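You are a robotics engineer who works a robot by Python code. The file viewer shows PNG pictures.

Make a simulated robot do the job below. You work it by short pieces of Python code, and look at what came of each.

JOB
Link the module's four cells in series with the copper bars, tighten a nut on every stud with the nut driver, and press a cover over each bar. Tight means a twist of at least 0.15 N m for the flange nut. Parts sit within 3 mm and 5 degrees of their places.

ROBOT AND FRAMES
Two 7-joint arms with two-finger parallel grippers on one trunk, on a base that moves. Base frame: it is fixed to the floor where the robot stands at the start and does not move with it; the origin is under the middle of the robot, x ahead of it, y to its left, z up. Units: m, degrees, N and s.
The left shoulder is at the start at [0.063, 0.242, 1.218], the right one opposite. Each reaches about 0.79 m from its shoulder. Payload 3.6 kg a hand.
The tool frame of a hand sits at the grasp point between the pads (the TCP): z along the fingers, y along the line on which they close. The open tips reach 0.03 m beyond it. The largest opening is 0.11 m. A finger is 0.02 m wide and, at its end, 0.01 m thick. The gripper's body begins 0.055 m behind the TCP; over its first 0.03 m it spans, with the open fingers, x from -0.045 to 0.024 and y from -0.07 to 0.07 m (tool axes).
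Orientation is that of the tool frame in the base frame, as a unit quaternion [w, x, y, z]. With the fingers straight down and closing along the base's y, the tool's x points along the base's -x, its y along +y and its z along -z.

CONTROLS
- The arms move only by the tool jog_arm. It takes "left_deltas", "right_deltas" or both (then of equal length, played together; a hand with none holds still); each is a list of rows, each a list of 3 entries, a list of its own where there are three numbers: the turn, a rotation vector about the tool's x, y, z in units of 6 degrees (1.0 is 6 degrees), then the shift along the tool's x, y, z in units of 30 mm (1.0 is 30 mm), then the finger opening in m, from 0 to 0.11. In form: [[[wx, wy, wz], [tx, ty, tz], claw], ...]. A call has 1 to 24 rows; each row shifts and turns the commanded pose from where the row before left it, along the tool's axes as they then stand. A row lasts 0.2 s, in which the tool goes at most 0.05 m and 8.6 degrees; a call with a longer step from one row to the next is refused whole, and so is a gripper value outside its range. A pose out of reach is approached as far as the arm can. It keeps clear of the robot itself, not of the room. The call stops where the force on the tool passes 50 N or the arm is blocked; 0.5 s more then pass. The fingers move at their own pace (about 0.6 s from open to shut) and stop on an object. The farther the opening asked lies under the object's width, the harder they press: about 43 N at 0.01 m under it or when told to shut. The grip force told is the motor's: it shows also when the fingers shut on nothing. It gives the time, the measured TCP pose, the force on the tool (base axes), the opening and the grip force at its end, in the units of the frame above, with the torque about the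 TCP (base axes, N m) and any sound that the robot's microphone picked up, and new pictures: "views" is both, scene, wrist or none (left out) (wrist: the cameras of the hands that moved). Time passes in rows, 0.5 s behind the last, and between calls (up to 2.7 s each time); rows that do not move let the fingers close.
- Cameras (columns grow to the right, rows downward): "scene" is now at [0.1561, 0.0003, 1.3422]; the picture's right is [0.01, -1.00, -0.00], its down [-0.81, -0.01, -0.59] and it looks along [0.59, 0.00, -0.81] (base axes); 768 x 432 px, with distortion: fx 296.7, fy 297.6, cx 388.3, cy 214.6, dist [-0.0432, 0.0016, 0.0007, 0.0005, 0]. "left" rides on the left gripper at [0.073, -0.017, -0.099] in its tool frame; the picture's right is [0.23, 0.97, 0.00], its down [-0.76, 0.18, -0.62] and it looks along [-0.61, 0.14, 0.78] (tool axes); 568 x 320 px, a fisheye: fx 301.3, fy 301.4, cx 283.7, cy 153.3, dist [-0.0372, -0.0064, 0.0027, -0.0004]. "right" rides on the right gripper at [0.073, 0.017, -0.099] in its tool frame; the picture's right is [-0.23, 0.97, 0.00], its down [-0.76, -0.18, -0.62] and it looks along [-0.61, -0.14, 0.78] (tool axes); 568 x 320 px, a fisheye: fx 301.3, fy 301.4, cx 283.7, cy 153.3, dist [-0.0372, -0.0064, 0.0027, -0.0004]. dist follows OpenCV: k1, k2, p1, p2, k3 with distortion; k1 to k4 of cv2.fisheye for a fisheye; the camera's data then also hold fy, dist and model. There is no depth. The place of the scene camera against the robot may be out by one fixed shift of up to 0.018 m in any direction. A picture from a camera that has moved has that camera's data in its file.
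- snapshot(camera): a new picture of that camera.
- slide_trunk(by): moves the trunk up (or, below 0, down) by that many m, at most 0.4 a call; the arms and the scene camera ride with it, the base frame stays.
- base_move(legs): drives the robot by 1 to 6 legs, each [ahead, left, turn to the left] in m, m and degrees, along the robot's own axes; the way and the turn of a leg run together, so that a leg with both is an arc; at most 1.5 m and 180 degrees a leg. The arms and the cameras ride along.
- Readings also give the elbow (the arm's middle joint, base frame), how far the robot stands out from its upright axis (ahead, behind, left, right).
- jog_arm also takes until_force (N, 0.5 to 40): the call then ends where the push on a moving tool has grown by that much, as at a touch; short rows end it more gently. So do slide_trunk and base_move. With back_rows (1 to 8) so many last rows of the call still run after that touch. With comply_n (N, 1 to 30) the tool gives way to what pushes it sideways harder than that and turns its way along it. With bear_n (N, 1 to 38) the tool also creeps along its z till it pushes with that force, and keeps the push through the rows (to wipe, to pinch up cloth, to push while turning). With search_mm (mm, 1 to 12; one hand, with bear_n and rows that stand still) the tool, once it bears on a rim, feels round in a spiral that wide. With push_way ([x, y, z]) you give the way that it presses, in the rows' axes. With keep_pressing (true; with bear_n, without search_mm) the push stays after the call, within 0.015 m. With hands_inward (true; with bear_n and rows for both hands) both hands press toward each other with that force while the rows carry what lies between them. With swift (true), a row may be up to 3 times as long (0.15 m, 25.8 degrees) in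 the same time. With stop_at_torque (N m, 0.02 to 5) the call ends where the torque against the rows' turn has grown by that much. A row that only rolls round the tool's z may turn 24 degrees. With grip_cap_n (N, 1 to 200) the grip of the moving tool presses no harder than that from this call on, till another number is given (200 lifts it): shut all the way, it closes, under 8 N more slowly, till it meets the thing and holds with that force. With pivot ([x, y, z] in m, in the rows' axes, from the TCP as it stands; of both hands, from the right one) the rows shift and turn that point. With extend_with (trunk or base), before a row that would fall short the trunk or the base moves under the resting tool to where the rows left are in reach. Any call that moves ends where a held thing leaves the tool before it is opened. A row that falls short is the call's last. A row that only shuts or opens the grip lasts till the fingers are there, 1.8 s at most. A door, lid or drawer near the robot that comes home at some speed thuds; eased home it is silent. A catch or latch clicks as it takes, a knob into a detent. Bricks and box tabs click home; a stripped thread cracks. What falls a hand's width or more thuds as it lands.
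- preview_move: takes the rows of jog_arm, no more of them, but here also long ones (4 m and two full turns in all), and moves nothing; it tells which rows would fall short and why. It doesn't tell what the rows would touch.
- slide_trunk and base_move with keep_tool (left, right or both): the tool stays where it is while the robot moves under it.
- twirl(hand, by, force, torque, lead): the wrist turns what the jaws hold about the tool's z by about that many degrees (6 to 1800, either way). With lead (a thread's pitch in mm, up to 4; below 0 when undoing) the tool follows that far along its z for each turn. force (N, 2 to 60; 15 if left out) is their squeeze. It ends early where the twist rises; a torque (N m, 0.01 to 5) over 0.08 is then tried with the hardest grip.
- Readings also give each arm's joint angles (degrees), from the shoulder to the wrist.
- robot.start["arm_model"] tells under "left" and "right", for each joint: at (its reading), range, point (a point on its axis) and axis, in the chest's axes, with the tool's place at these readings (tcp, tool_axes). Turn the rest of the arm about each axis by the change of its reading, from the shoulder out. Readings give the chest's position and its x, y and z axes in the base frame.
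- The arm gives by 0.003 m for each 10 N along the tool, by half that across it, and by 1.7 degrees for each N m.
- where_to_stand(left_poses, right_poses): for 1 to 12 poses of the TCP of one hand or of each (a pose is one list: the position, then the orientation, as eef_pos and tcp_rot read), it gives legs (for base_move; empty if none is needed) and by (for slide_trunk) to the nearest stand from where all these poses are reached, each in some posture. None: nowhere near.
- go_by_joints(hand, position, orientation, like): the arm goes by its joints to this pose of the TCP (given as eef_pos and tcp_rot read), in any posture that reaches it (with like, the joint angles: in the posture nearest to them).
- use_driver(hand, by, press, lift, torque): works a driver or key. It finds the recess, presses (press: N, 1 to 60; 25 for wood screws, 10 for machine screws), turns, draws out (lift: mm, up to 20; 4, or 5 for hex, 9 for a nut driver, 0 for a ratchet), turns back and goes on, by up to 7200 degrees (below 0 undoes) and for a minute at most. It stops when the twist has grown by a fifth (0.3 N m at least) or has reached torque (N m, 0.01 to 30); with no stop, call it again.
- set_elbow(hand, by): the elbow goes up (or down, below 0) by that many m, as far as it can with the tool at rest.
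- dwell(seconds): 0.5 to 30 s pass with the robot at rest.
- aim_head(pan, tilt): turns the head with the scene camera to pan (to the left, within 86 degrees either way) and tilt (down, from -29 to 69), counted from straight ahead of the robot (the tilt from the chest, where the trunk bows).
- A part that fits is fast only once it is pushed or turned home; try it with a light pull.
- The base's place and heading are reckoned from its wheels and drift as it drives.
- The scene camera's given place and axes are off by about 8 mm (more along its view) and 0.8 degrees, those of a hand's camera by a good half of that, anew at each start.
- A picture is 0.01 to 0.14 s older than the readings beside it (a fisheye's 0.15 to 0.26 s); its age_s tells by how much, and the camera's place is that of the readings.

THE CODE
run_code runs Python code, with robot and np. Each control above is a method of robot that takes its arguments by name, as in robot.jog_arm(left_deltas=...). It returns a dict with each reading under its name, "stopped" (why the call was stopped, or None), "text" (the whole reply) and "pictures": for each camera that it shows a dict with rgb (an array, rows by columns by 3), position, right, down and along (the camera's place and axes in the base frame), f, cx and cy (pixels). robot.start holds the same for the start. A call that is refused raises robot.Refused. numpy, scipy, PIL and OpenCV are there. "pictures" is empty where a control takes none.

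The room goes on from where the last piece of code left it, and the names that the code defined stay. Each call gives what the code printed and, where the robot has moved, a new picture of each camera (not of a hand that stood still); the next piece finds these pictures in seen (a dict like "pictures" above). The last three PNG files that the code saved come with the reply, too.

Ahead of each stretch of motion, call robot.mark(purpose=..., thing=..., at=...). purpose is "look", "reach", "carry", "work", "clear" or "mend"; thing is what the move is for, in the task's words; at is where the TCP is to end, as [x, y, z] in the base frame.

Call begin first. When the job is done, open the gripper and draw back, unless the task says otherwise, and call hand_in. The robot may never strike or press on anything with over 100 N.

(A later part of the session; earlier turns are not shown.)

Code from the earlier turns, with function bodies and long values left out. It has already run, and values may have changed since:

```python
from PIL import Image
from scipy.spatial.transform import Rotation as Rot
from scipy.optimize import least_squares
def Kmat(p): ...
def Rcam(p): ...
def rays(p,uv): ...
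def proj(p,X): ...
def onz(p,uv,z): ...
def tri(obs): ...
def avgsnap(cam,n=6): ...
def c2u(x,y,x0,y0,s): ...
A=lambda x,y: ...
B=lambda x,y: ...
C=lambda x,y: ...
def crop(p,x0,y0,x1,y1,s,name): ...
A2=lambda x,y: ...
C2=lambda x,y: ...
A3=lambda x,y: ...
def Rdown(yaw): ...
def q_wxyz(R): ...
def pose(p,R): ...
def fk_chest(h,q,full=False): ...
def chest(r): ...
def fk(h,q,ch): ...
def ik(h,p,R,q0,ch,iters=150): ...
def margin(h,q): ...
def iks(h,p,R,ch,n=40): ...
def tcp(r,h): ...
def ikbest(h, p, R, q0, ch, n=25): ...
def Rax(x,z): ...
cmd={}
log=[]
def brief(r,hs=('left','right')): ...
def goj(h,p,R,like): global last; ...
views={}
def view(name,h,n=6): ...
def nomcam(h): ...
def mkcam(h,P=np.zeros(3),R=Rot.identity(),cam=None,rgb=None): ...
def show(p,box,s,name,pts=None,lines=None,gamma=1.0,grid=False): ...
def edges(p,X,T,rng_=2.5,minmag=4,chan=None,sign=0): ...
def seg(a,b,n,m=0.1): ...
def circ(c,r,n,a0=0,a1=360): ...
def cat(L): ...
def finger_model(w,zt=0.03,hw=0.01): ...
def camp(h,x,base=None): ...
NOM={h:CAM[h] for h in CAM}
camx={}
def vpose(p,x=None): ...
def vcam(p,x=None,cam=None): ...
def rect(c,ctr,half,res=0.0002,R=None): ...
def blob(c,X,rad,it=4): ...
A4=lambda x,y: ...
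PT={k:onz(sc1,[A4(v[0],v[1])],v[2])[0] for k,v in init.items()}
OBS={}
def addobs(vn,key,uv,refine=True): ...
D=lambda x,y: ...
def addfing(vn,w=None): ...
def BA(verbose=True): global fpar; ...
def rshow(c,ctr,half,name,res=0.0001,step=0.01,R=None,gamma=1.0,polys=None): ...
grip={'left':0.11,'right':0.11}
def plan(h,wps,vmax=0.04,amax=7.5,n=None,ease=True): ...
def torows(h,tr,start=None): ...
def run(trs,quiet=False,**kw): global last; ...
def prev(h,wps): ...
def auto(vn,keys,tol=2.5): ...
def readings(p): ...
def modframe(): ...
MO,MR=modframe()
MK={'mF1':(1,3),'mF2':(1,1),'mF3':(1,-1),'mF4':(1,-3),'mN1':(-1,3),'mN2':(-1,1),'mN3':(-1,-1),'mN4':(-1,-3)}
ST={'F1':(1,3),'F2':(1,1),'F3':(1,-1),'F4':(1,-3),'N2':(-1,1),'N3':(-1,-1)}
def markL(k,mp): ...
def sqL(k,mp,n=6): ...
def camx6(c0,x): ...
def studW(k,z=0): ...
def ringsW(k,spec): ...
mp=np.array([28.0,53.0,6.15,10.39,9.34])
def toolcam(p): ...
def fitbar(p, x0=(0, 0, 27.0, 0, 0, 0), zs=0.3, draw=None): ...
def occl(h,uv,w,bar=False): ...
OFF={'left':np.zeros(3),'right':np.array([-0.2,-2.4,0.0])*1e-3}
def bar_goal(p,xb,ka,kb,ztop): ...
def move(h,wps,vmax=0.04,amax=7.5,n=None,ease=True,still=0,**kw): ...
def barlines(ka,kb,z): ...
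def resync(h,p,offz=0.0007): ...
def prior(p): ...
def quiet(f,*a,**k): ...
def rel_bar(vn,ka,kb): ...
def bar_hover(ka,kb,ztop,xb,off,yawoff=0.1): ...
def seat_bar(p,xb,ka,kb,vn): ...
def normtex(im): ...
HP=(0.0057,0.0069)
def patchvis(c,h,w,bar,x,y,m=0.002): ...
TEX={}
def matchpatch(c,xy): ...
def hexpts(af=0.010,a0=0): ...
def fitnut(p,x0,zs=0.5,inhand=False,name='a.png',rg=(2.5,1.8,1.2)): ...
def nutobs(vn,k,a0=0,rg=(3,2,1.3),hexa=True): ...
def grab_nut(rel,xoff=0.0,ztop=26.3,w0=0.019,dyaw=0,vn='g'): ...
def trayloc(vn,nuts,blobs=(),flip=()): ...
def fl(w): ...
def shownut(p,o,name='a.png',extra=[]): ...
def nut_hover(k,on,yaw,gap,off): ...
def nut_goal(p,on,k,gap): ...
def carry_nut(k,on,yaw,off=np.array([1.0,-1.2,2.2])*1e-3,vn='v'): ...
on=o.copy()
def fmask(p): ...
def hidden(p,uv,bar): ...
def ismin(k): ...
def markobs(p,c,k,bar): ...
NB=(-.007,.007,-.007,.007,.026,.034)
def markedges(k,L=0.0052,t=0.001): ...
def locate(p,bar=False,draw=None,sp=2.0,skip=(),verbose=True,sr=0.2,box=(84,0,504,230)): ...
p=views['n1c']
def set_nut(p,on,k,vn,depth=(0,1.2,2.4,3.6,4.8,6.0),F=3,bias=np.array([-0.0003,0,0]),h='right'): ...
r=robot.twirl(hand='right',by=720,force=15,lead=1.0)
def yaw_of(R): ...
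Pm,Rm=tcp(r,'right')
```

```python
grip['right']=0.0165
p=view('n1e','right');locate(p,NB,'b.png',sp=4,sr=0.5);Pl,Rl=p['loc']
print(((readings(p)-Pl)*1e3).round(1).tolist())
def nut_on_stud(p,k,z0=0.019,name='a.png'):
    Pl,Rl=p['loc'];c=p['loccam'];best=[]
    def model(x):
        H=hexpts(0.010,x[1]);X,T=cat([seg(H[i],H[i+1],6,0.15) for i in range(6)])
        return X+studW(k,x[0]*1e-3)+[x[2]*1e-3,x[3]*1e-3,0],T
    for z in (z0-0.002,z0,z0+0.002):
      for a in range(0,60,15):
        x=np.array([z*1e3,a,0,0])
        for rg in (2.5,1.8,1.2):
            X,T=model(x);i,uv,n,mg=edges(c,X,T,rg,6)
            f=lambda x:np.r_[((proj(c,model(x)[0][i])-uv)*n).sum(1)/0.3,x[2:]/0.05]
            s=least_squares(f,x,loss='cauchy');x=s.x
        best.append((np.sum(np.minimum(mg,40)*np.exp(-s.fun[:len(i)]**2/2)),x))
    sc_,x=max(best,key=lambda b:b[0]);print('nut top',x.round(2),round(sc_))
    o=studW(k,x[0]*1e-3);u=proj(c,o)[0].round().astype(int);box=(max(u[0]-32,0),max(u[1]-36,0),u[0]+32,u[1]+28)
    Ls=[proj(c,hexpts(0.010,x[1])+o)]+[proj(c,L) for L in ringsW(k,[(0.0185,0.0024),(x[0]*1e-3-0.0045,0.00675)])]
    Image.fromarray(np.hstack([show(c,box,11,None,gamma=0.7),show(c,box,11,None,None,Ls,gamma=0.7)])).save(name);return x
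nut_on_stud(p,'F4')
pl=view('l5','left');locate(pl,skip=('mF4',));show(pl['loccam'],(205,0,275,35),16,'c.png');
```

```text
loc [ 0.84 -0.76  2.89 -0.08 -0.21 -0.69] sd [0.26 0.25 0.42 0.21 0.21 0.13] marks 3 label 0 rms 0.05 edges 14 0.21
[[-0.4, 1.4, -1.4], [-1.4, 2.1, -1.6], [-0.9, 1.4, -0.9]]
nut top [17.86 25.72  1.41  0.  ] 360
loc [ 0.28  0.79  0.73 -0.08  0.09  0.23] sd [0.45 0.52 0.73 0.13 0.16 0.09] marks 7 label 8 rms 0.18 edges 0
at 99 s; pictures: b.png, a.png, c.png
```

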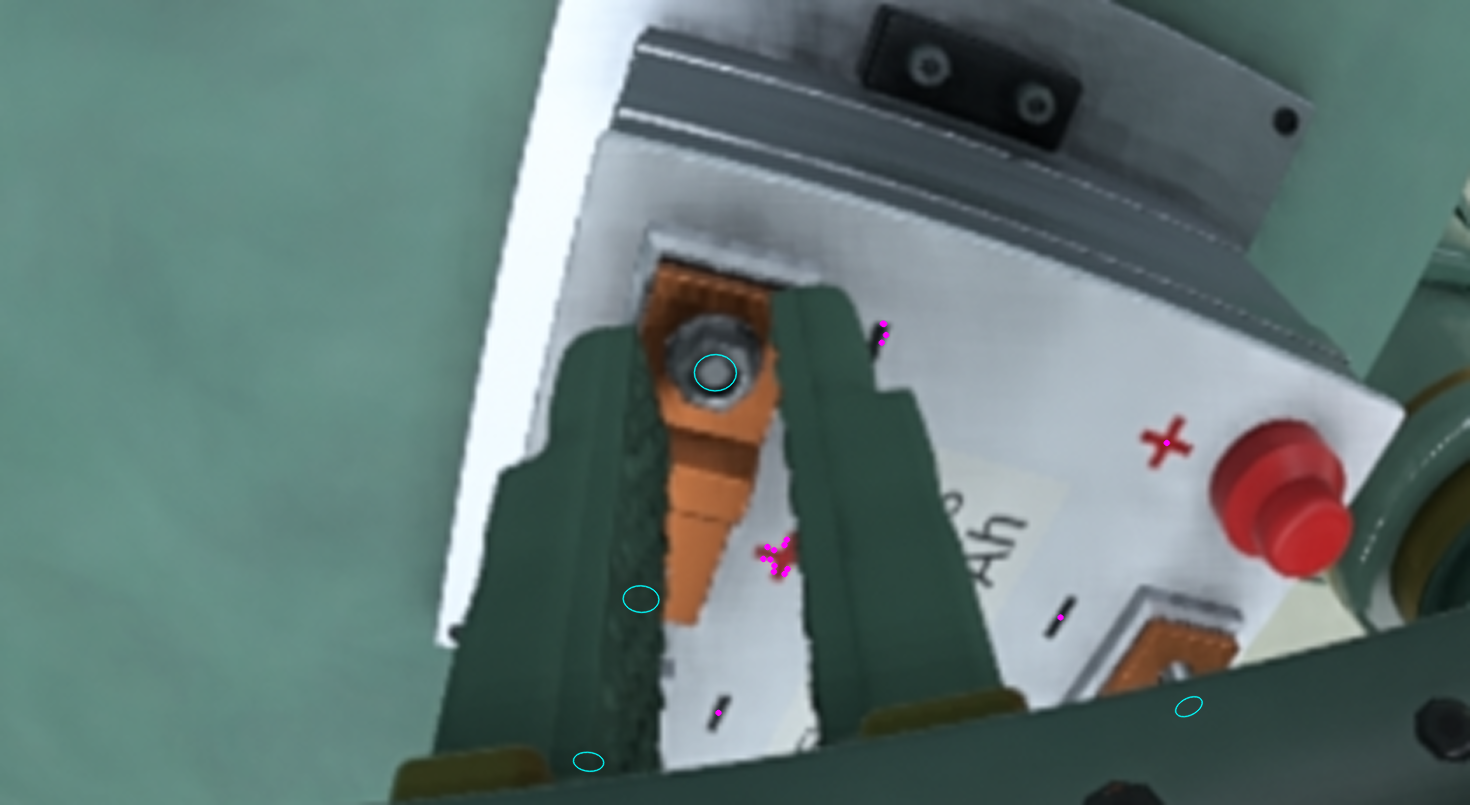

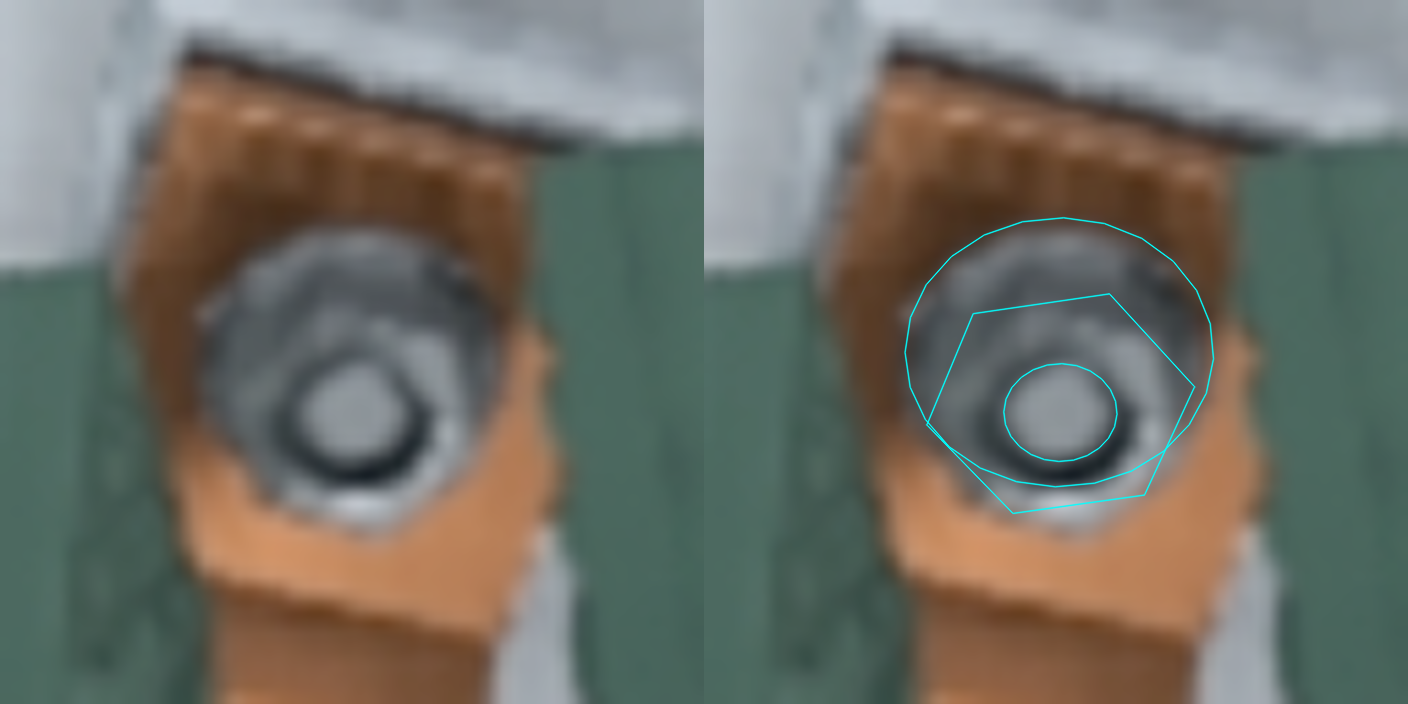

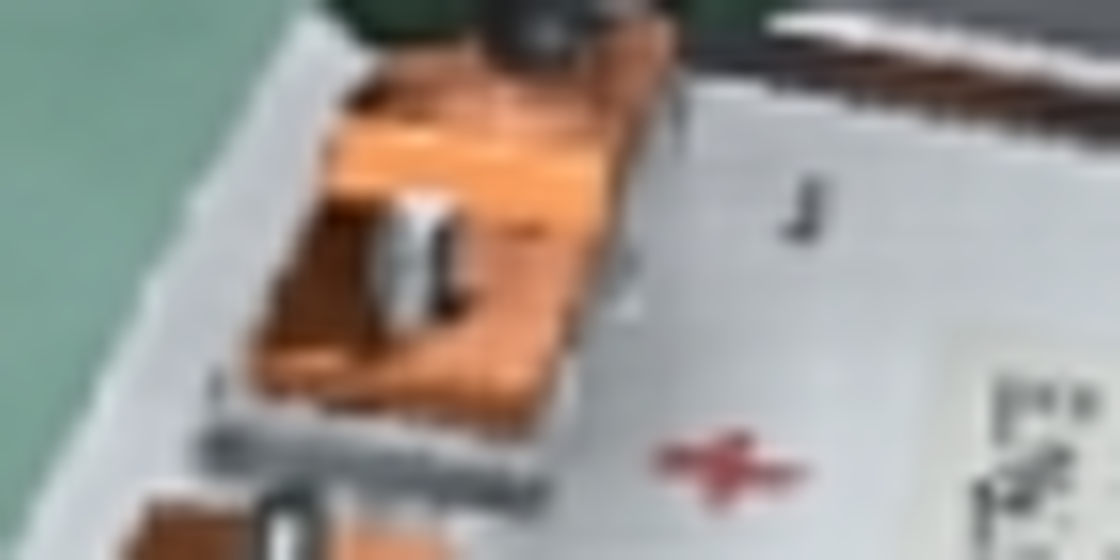

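```python
def rotreadings(p):
    h=p['hand'];return [p['meas'][1],Rot.from_matrix(Rcam(p))*NOM[h][1].inv(),Rot.from_matrix(p['fk'][1])]
good=['r5b','r6','r8','r9','r11','r12','n1a','n1h','n1c']
for v in good+['n1e']:
    p=views[v];print(v,np.array([(R*p['cmd'][1].inv()).as_rotvec(degrees=True) for R in rotreadings(p)]).mean(0).round(2),((readings(p)-p['cmd'][0]).mean(0)*1e3).round(1))
def resync_read(h,p,rot=True,bias=None):
    bias={'right':np.array([0.0,0.8,-0.3]),'left':np.array([0.2,0,-0.3])}[h]*1e-3 if bias is None else bias
    P=readings(p).mean(0)-bias;R=Rot.concatenate(rotreadings(p)).mean() if rot else cmd[h][1]
    print('resync',((P-cmd[h][0])*1e3).round(1),(R*cmd[h][1].inv()).as_rotvec(degrees=True).round(2));cmd[h]=(P,R)
```

```text
r5b [ 0.02  0.01 -0.22] [-0.   1.4 -1. ]
r6 [-0.02  0.07  0.04] [-0.1  0.7 -1.5]
r8 [-0.01 -0.01  0.17] [-1.7 -0.1 -2.1]
r9 [-0.08  0.04  0.08] [-0.6  0.6 -2. ]
r11 [-0.19  0.11 -0.05] [-1.2  0.2 -0. ]
r12 [ 0.14  0.03 -0.28] [ 0.2  0.6 -1.1]
n1a [ 0.11 -0.12  0.01] [ 0.7 -0.5 -1.2]
n1h [ 0.08 -0.01  0.04] [-0.2  0.4 -0. ]
n1c [-0.02  0.13  0.01] [0.9 0.8 0.2]
n1e [-0.1  -0.42 -0.88] [-0.   0.9  1.6]
at 99 s; pictures: none, as the robot has not moved
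```

```python
RB=np.array([-0.2,0.5,-0.9])*1e-3
resync_read('right',views['n1e'],bias=RB)
P,R=cmd['right'];N=PT['n2']
wps=[(P+[0,0,0.028],R),([0.60,-0.27,1.005],Rdown(140)),([0.51,-0.425,0.935],Rdown(175)),(N+[0,0,0.039],Rdown(180),0.019)]
prev('right',wps)
robot.mark(purpose="reach",thing="flange nut",at=list(N+[0,0,0.027]))
move('right',wps,amax=8,still=2)
p=view('n2a','right');show(p,(84,0,568,230),3,'b.png');
xn=fitnut(p,(0,0,39,0),rg=(4,2.5,1.8,1.2))
```

```text
resync [0.2 0.4 2.5] [-0.1  -0.42 -0.88]
every row is in reach
t 101.6 stopped None
right [ 0.4963 -0.4418  0.8818] | meas-cmd [-1.2 -1.9 -0.7] mm [-0.2  0.2  0. ] deg F [-0.4, 0.3, 0.4] M [0.01, -0.01, 0.0] w 0.0193 gf 0.0 q [69.1, 81.0, -94.7, 132.2, 88.2, -83.2, -100.1]
   left_mean force : [-0.02, 0.32, 0.06]
   right_mean force : [0.05, 0.13, 0.0]
   right joints allow a turn about the tool's z of : [270.0, -70.0]
nut [ 1.02 -0.04 38.85  8.21  3.02] n 32 rms 0.8
at 102 s; pictures: scene, right, b.png, a.png
```

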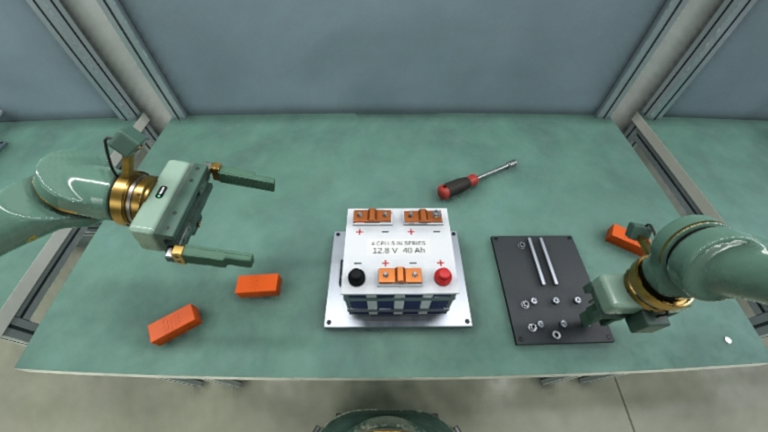

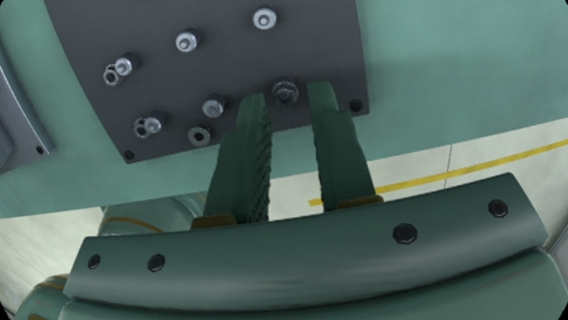

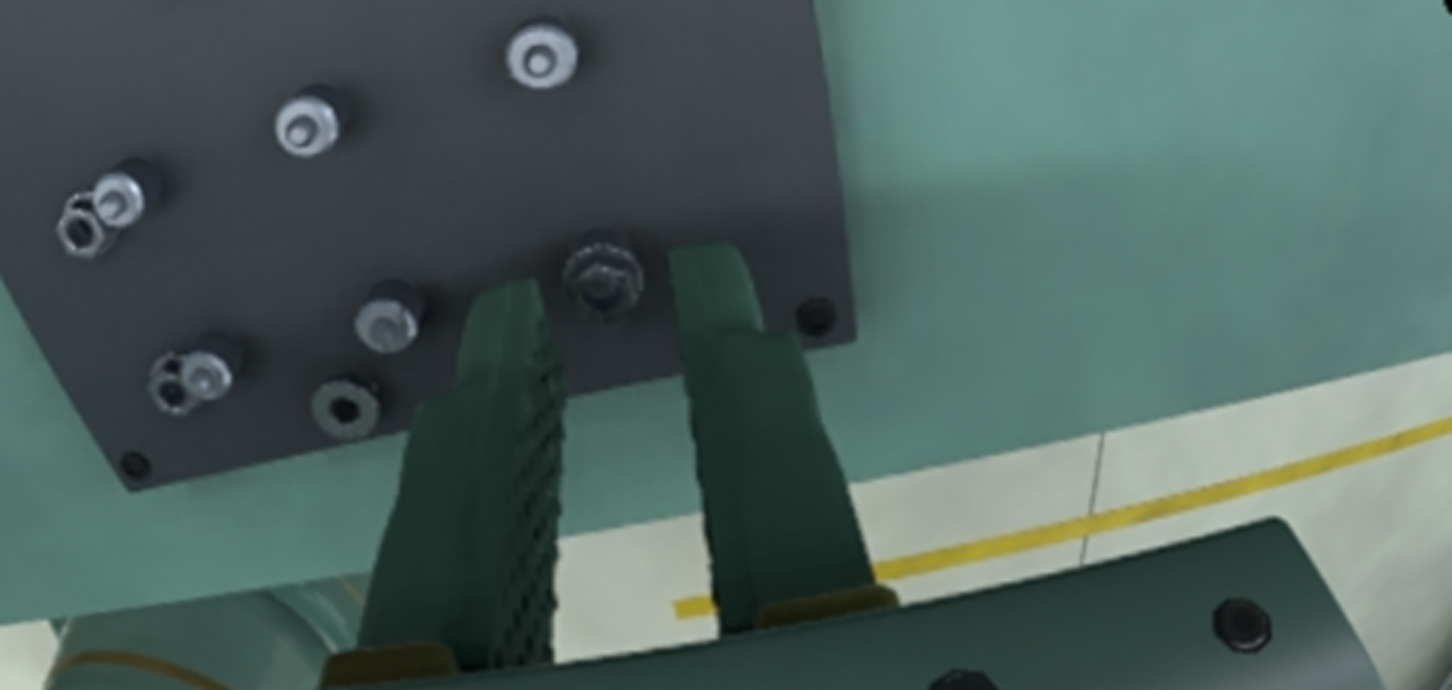

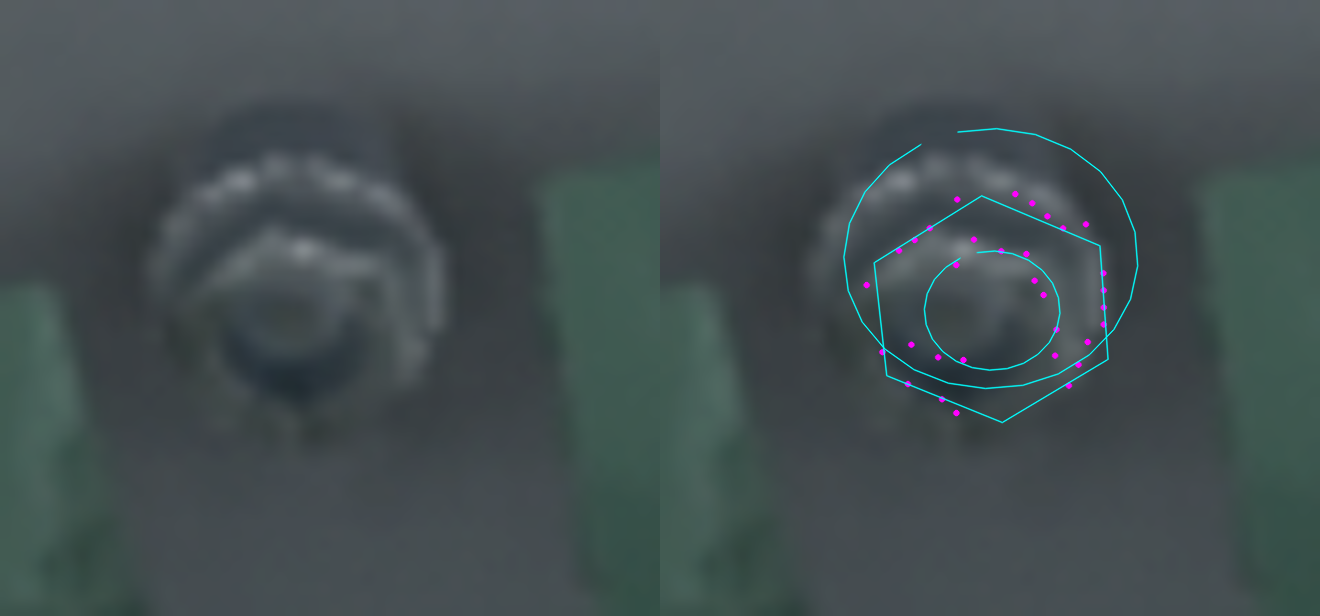

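```python
for i,x in enumerate([0.5372,0.4972]):
    for j,y in enumerate([-0.3598,-0.3998,-0.4398]): PT['g%d%d'%(i,j)]=np.array([x,y,0.8383])
def pegobs(vn,k,rg=(3,2,1.3)):
    p=views[vn];c=vcam(p);W=PT[k];x=np.array([0,0,5.35])
    X0,T=circ([0,0,0],1,32)
    if hidden(p,proj(c,W+0.004*X0),False).mean()>0.3: return
    for r_ in rg:
        X=W+X0*x[2]*1e-3+[x[0]*1e-3,x[1]*1e-3,0];u=proj(c,X);t=proj(c,X+1e-4*T)-u;no=proj(c,X+1e-4*X0)-u
        sgn=-np.sign(np.median(t[:,1]*no[:,0]-t[:,0]*no[:,1]))
        i,uv,n,mg=edges(c,X,T,r_,8,chan=[.33,.33,.33],sign=sgn)
        if len(i)<12: return
        f=lambda x:np.r_[((proj(c,(W+X0*x[2]*1e-3+[x[0]*1e-3,x[1]*1e-3,0])[i])-uv)*n).sum(1)/0.25,(x[2]-5.35)/0.1]
        s=least_squares(f,x,loss='cauchy');x=s.x
    print(vn,k,x.round(2),len(i),np.median(np.abs(s.fun[:len(i)]*.25)).round(2))
    OBS[vn,k]=proj(c,W+[x[0]*1e-3,x[1]*1e-3,0])[0]
def coarse(vn,k,uv):
    p=views[vn];p['x']=np.zeros(6);p['x'][:3]=(PT[k]-onz(vcam(p),[uv],PT[k][2])[0])*1e3;print('coarse',p['x'])
coarse('n2a','n6',c2u(345,409,84,0,3))
for vn,ks in {'r1':['g00','g02'],'r2':['g02'],'r3':['g02'],'r8':['g00','g10','g11'],'r11':['g00','g10','g11'],'n1a':['g02','g11'],'n1h':['g02','g11'],'n2a':['g00','g01','g02','g10','g11']}.items():
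    for k in ks: pegobs(vn,k)
nutobs('n2a','n6',hexa=False);nutobs('n2a','n3');nutobs('n2a','n2',rg=(1.5,1.2));auto('n2a',['tNL'])
quiet(BA,False);print(views['n2a']['x'],camx['right']);print({k:(PT[k]*1e3).round(1).tolist() for k in PT if k[0] in 'gn'})
Pv,Rv=vpose(views['n2a']);o=Rv.inv().apply(PT['n2']-Pv);print(o*1e3);shownut(views['n2a'],o)
```

```text
coarse [ 0.2257 -1.9727  0.      0.      0.      0.    ]
r1 g00 [-0.69 -0.21  4.95] 32 0.18
r1 g02 [-0.04  0.16  5.04] 32 0.07
r2 g02 [-0.01  0.21  5.4 ] 32 0.1
r3 g02 [0.01 0.15 5.38] 31 0.11
r8 g00 [ 0.34 -1.22  5.39] 32 0.11
r8 g10 [ 0.98 -1.5   5.4 ] 31 0.12
r8 g11 [ 1.07 -0.84  5.47] 32 0.08
r11 g00 [-0.36 -0.39  4.84] 29 0.11
r11 g10 [ 0.28 -1.41  5.38] 30 0.07
r11 g11 [ 0.57 -0.93  5.34] 32 0.12
n1a g02 [ 0.32 -0.16  5.25] 32 0.17
n1a g11 [ 0.63 -0.88  5.42] 32 0.09
n1h g02 [ 0.32 -0.21  5.28] 32 0.13
n1h g11 [ 0.68 -0.96  5.42] 32 0.13
n2a g00 [-0.31 -0.59  5.3 ] 32 0.2
n2a g01 [ 0.05 -0.38  5.28] 32 0.21
n2a g02 [ 0.4  -0.16  5.13] 30 0.17
n2a g10 [ 0.14 -0.88  5.47] 32 0.18
n2a g11 [ 0.57 -0.5   5.44] 32 0.11
n2a n6 [-0.14  0.31  0.    3.04] 46 0.15
n2a n3 [-0.35  0.57  1.68  3.24] 47 0.16
n2a n2 [ 0.25  0.01 -2.08  3.41] 24 0.3
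[-0.0473 -1.5641 -0.1555 -0.3237 -0.0449 -0.035 ] [-4.4094 -3.153   6.2697  0.0902 -0.2007  0.0079]
{'n1': [537.0, -399.6, 843.6], 'n2': [497.1, -439.7, 842.9], 'n3': [532.9, -345.7, 833.4], 'n4': [493.4, -348.3, 833.9], 'n5': [651.7, -370.2, 834.3], 'n6': [479.7, -383.4, 833.6], 'g00': [536.6, -359.5, 837.0], 'g01': [537.1, -400.1, 838.2], 'g02': [537.2, -439.7, 837.3], 'g10': [496.8, -359.9, 836.8], 'g11': [497.1, -399.9, 836.9], 'g12': [497.2, -439.8, 838.3]}
[-0.3101 -2.049  39.4201]
at 102 s; pictures: a.png
```

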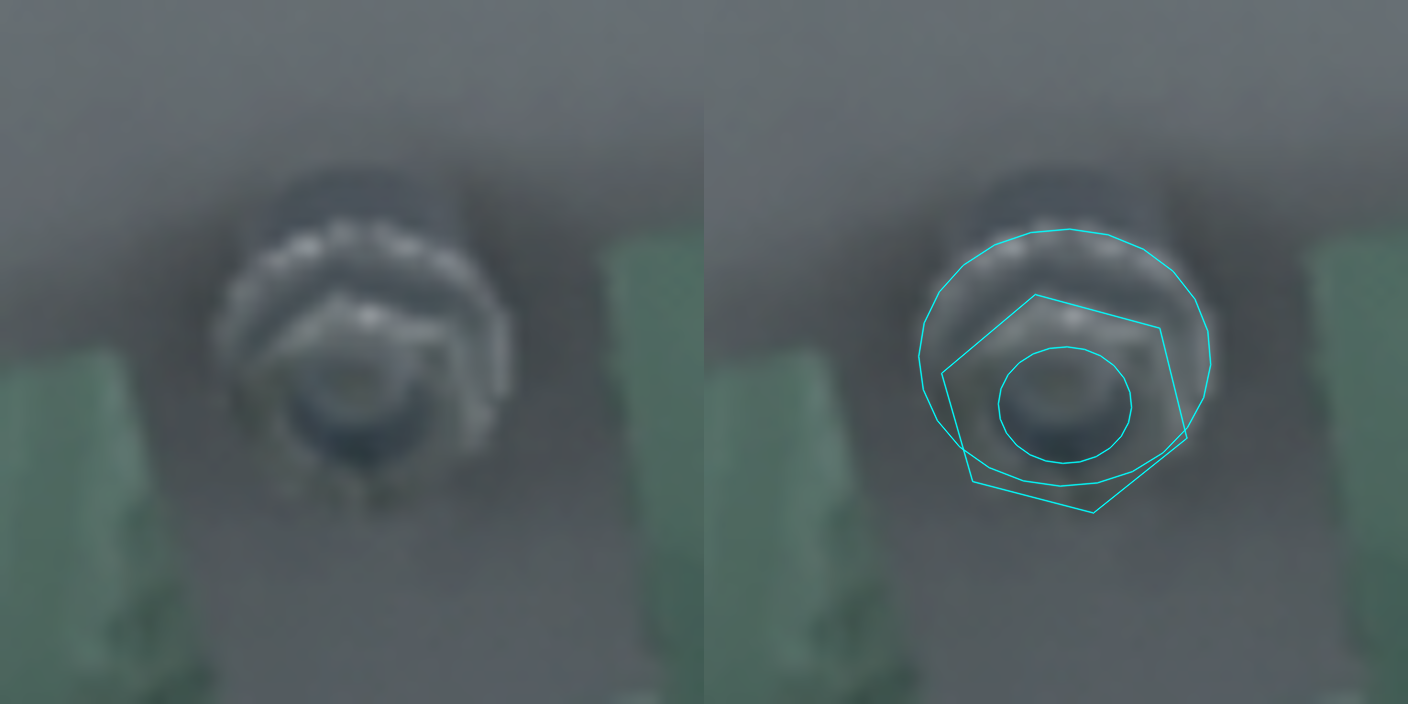

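```python
HN=0.006
def trayloc(vn,pegs=(),nuts=(),blobs=(),flip=()):
    p=views[vn]
    for rep in range(2):
        for k in pegs: quiet(pegobs,vn,k)
        for k in nuts: quiet(nutobs,vn,k)
        for k in flip: quiet(nutobs,vn,k,hexa=False)
        auto(vn,blobs)
        ks=[k for k in PT if (vn,k) in OBS]
        f=lambda x:np.r_[((proj(vcam(p,x),[PT[k] for k in ks])-np.array([OBS[vn,k] for k in ks]))/0.2).ravel(),x[:3]/1.2,x[3:]/0.2]
        s=least_squares(f,np.zeros(6),loss='soft_l1');p['x']=s.x
    print(vn,s.x.round(2),'sd',np.sqrt(np.diag(np.linalg.inv(s.jac.T@s.jac))).round(2),ks,'res',(s.fun[:-6]*0.2).round(1))
    return vpose(p)
def grab_nut(rel,xoff=0.0,ztop=27.5,w0=0.019,dyaw=0,vn='g'):
    P,R=cmd['right'];R2=R*Rot.from_euler('z',dyaw,degrees=True)
    G=P+R.apply(np.array(rel)*1e-3)-R2.apply([xoff*1e-3,0,ztop*1e-3]);G1=np.r_[G[:2],P[2]-0.004]
    t=plan('right',[(G1,R2,w0),(G,R2,w0)],n=3)
    r=run({'right':t+[(G,R2,w0),(G,R2,0.004),(G,R2,0.004)]})
    p=view(vn,'right',5);return p
PT['g01']=np.array([0.5369,-0.3996,0.8371]);PT['n2'][2]=0.8432
p=grab_nut([-0.3,-2.0,39.1],vn='n2g');p['x']=views['n2a']['x'].copy()
Pv,Rv=trayloc('n2g',['g00','g01','g02','g10','g11'],['n3'],['tNL'],['n6']);on=Rv.inv().apply(PT['n2']-Pv);print(on*1e3);shownut(p,on*[1,0,1])
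```

```text
t 103.2 stopped None
right [ 0.4975 -0.4402  0.8694] | meas-cmd [ 0.3 -2.3 -1.5] mm [-0.2  0.2  0. ] deg F [0.7, 0.0, 2.0] M [-0.01, -0.03, -0.02] w 0.0088 gf 27.5 q [67.7, 79.6, -95.3, 131.1, 86.0, -81.9, -99.6]
   left_mean force : [-0.04, -0.03, 0.14]
   right_mean force : [0.0, -0.28, 0.5]
   right joints allow a turn about the tool's z of : [270.0, -70.0]
n2g [ 0.79 -0.75  0.02 -0.31 -0.08 -0.04] sd [0.14 0.11 0.36 0.2  0.15 0.07] ['tNL', 'n3', 'n6', 'g00', 'g01', 'g02', 'g10', 'g11'] res [-0.2 -0.3  0.  -0.1  0.2  0.2 -0.1 -0.  -0.1  0.  -0.1 -0.   0.2  0.1  0.1  0. ]
[-0.8539  0.842  27.7503]
at 103 s; pictures: scene, right, a.png
```

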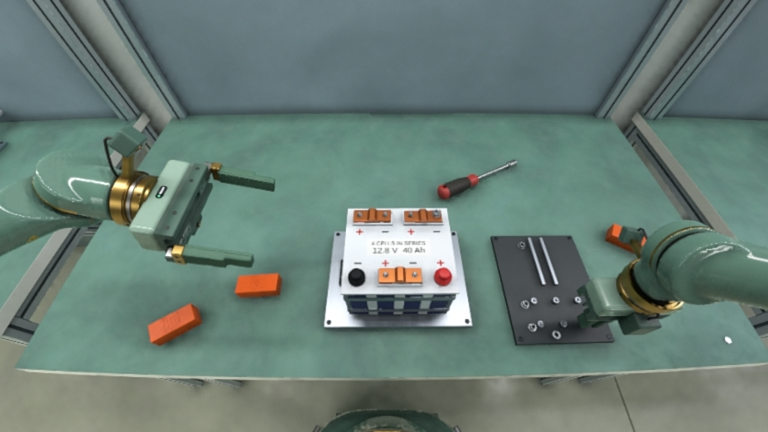

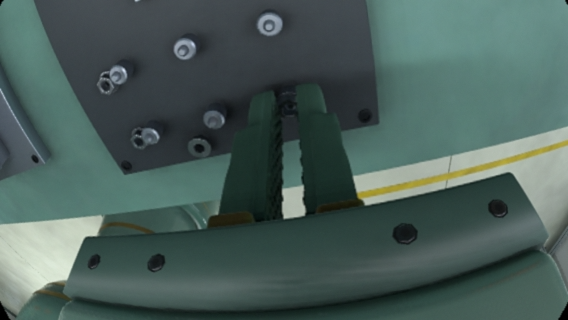

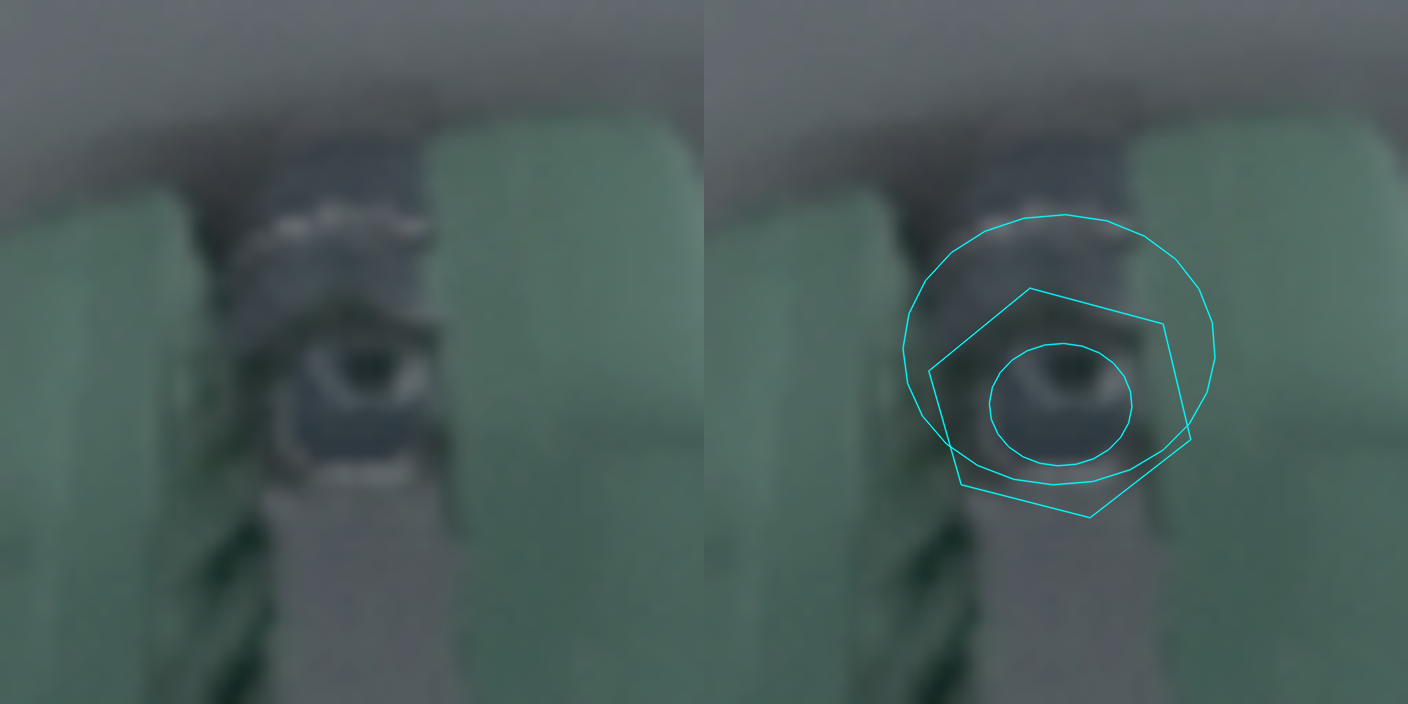

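```python
on=np.array([-0.00075,0,0.02775])
Ph,Rh=nut_hover('F3',on,220,0.003,np.array([1.0,-1.2,2.2])*1e-3)
def prev_from(h,start_rows,tr0,tr): pass
P,R=cmd['right']
rows=torows('right',[(P+[0,0,0.1],R,0.004),(Ph+[0,0,0.03],Rh,0.004),(Ph,Rh,0.004)])+[[[0,0,10],[0,0,0],0.004]]*5
print(robot.preview_move(right_deltas=rows)['text'])
p=carry_nut('F3',on,220,vn='n2c')
```

```text
every row is in reach
t 106.4 stopped None
right [ 0.6425 -0.1381  0.9865] | meas-cmd [ 0.1  0.7 -1.4] mm [-0.   0.1 -0. ] deg F [-0.2, 0.9, 0.9] M [0.0, 0.0, 0.0] w 0.0087 gf 27.8 q [88.1, 18.5, -87.7, 98.1, 117.9, -110.6, -104.8]
   left_mean force : [-0.25, 0.0, -0.16]
   right_mean force : [-0.03, 0.08, -0.02]
   right joints allow a turn about the tool's z of : [320.0, -90.0]
loc [ 2.16  0.84  0.19 -0.25  0.16  0.22] sd [0.18 0.22 0.31 0.13 0.17 0.1 ] marks 4 label 6 rms 0.13 edges 16 0.17
shift [-1.07 -1.89  2.  ]
at 106 s; pictures: scene, right, b.png, a.png
```

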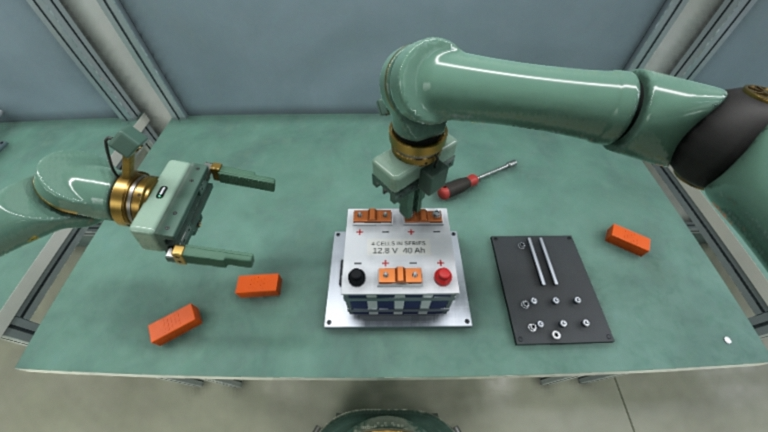

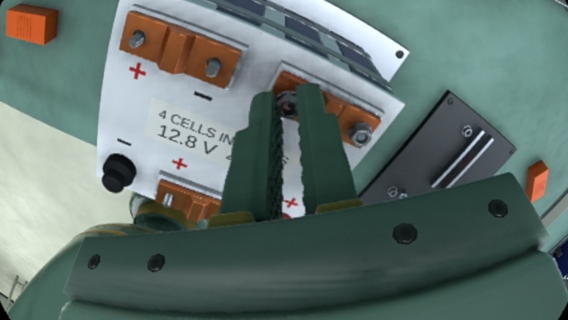

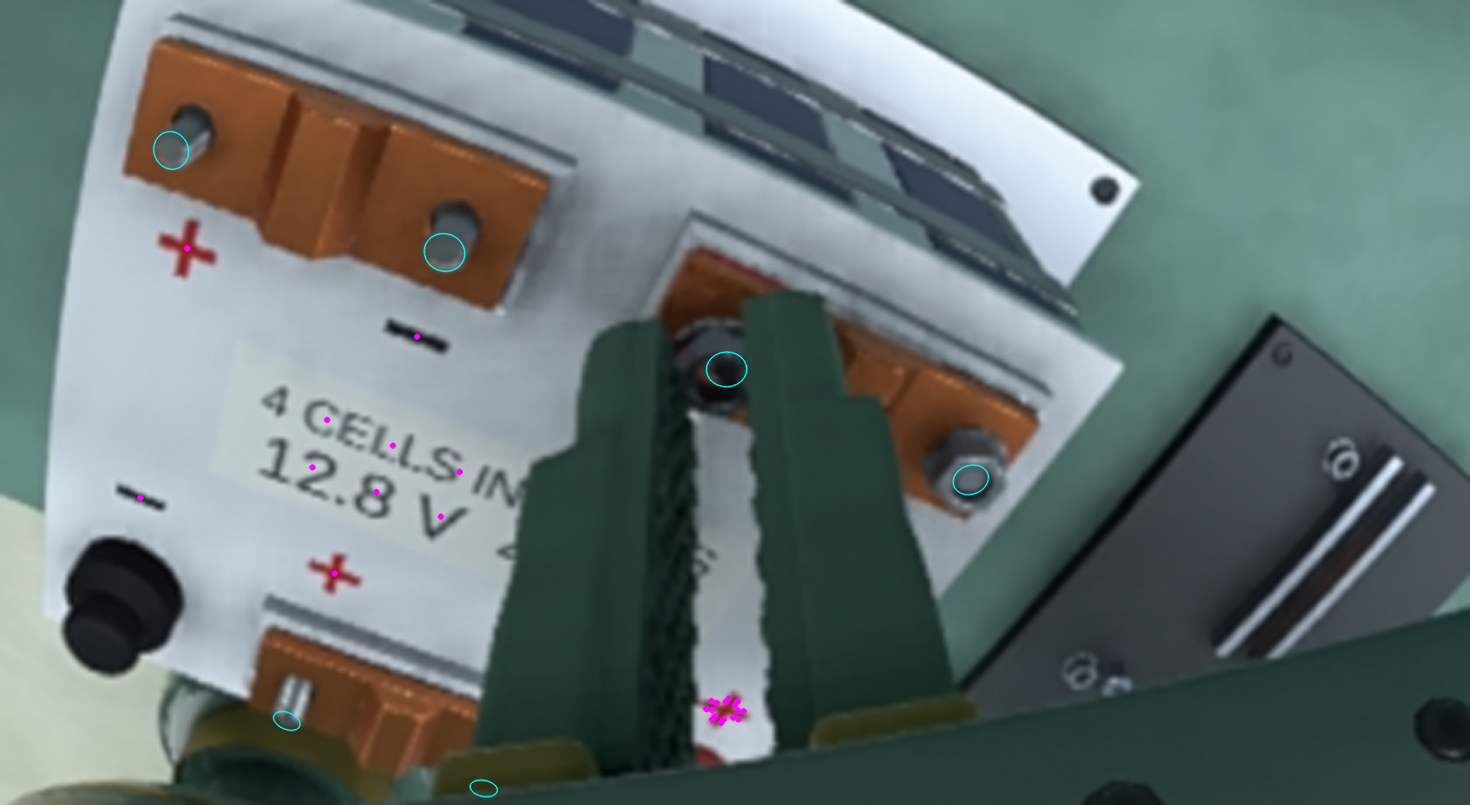

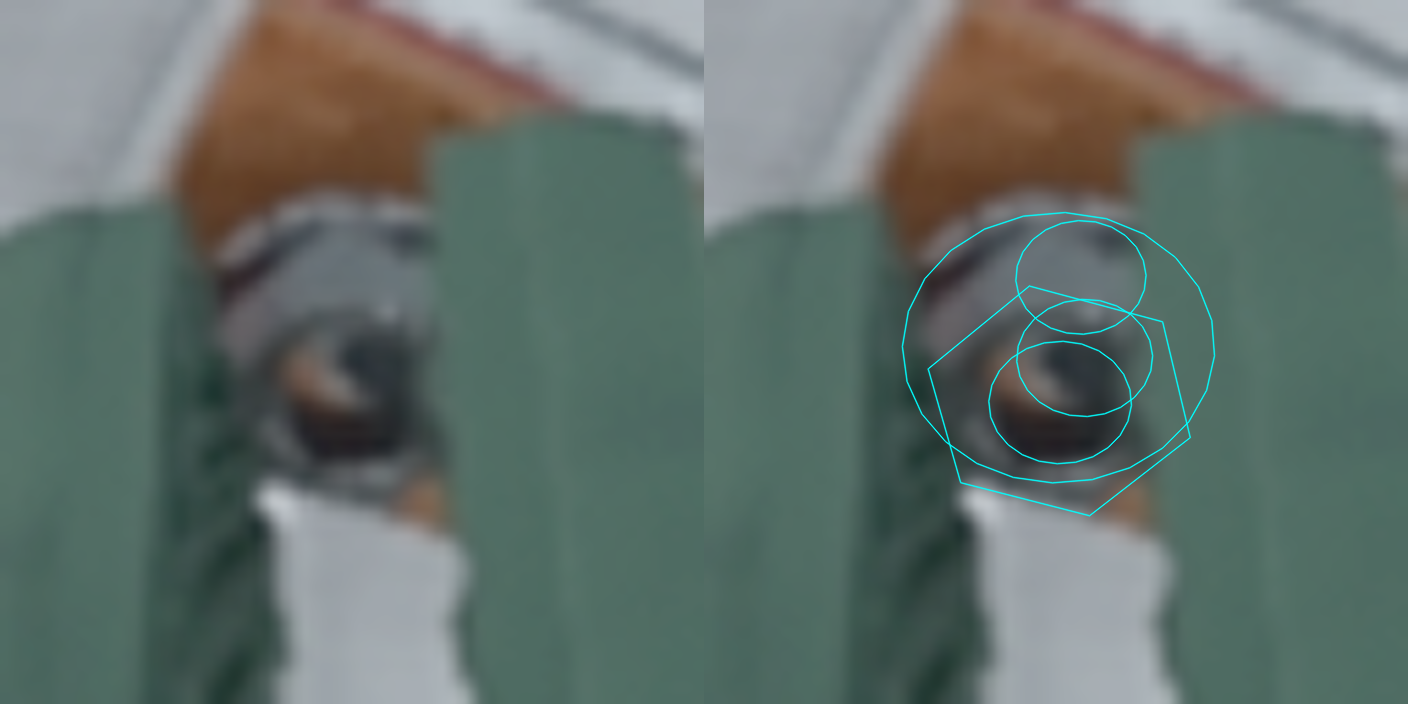

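```python
def trim_nut(p,on,k,vn,gap=0.001,h='right'):
    G=nut_goal(p,on,k,gap);R=cmd[h][1]
    run({h:[(G,R,grip[h])]*3},quiet=True)
    q=view(vn,h);locate(q,NB,'b.png');nut_goal(q,on,k,gap)
    Pl,Rl=q['loc'];st=[proj(toolcam(q),Rl.inv().apply(L-Pl)) for L in ringsW(k,[(0.0185,0.003),(0.011,0.003)])]
    shownut(q,on,'a.png',st);return q
p=trim_nut(views['n2c'],on,'F3','n2d')
```

```text
shift [-1.07 -1.89  0.  ]
loc [ 1.93  1.    0.15 -0.13  0.05  0.2 ] sd [0.16 0.17 0.27 0.1  0.14 0.08] marks 4 label 6 rms 0.1 edges 16 0.13
shift [ 0.17 -0.22  0.05]
at 107 s; pictures: scene, b.png, a.png
```

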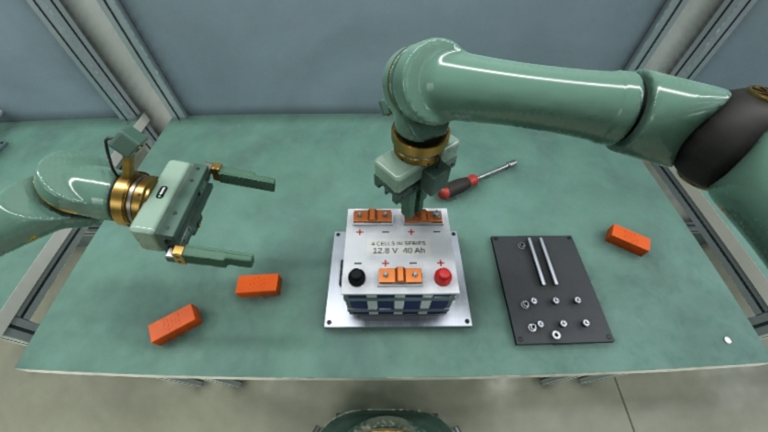

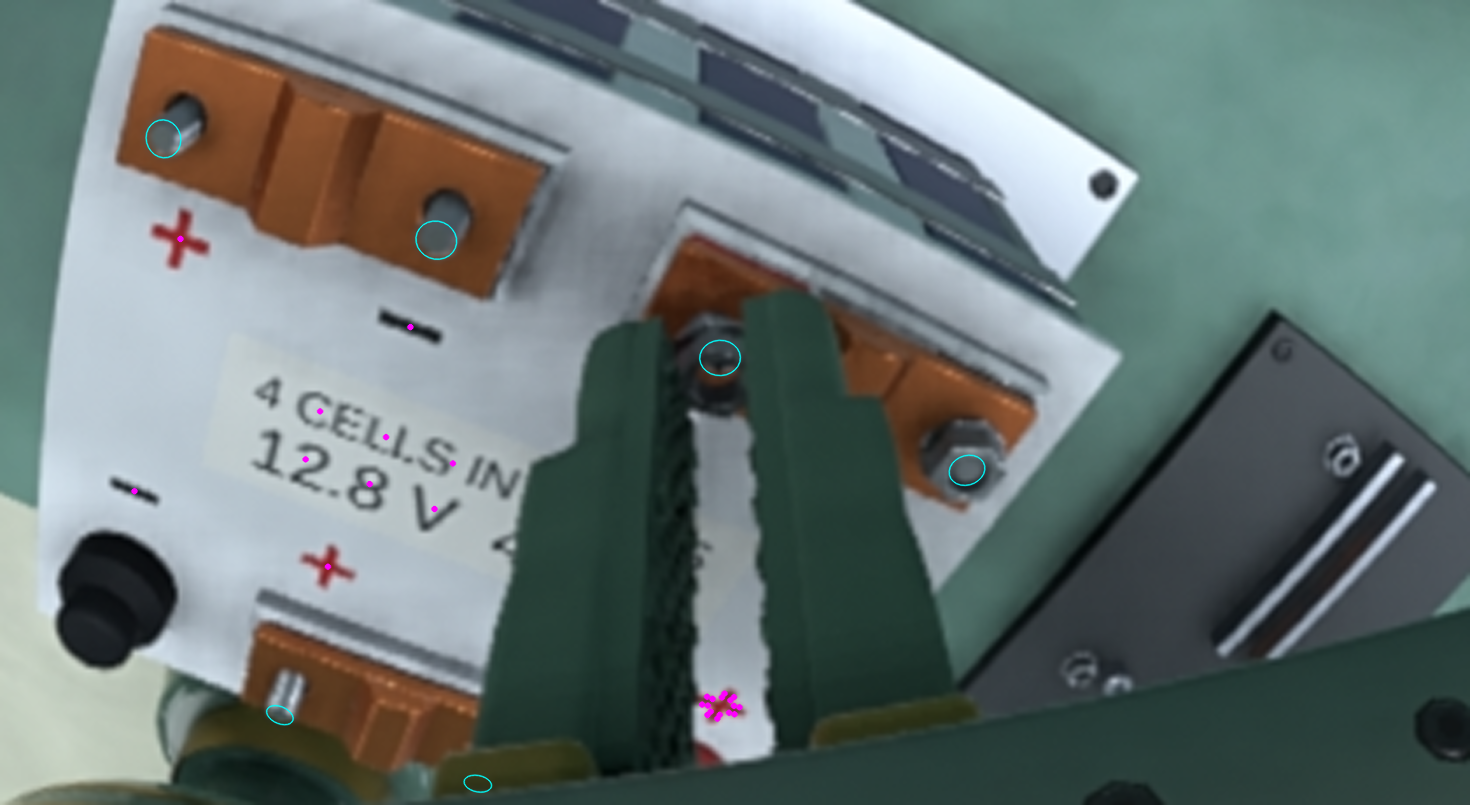

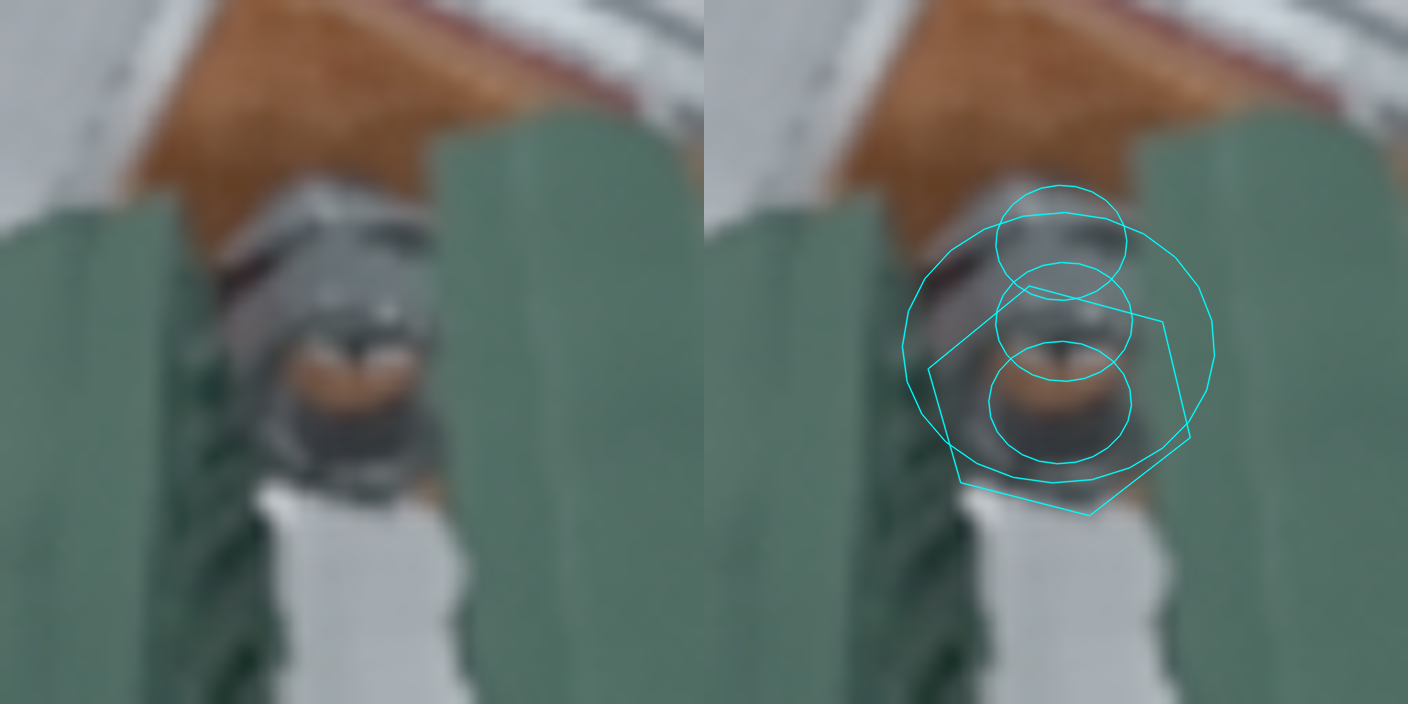

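```python
q=set_nut(p,on,'F3','n2e',depth=(2.0,3.2,4.4,5.6,6.8),bias=np.array([-0.0001,0,0]))
```

```text
shift [ 0.17 -0.22  1.05]
t 108.7 stopped stopped in row 5 (right hand): the force on the tool changed by as much as was asked; the commanded pose now lies on the row's line, as far along as the tool got
right [ 0.6413 -0.1406  0.9817] | meas-cmd [-0.1  0.3 -0.4] mm [ 0.1  0.  -0. ] deg F [2.4, 3.5, -1.4] M [0.04, -0.05, 0.0] w 0.0094 gf 20.9 q [87.5, 19.2, -87.7, 99.0, 117.0, -110.2, -104.9]
   right joints allow a turn about the tool's z of : [320.0, -90.0]
   stopped in row 5 (right hand) : the force on the tool changed by as much as was asked; the commanded pose now lies on the row's line, as far along as the tool got
loc [1.54 0.43 2.32 0.03 0.02 0.13] sd [0.16 0.18 0.26 0.1  0.14 0.08] marks 4 label 6 rms 0.13 edges 16 0.11
shift [0.48 0.47 2.62]
readings-loc [[-1.6, -0.1, -2.7], [-1.2, 1.2, -2.5], [-1.6, 1.8, -1.8]]
at 109 s; pictures: scene, right, b.png, a.png
```

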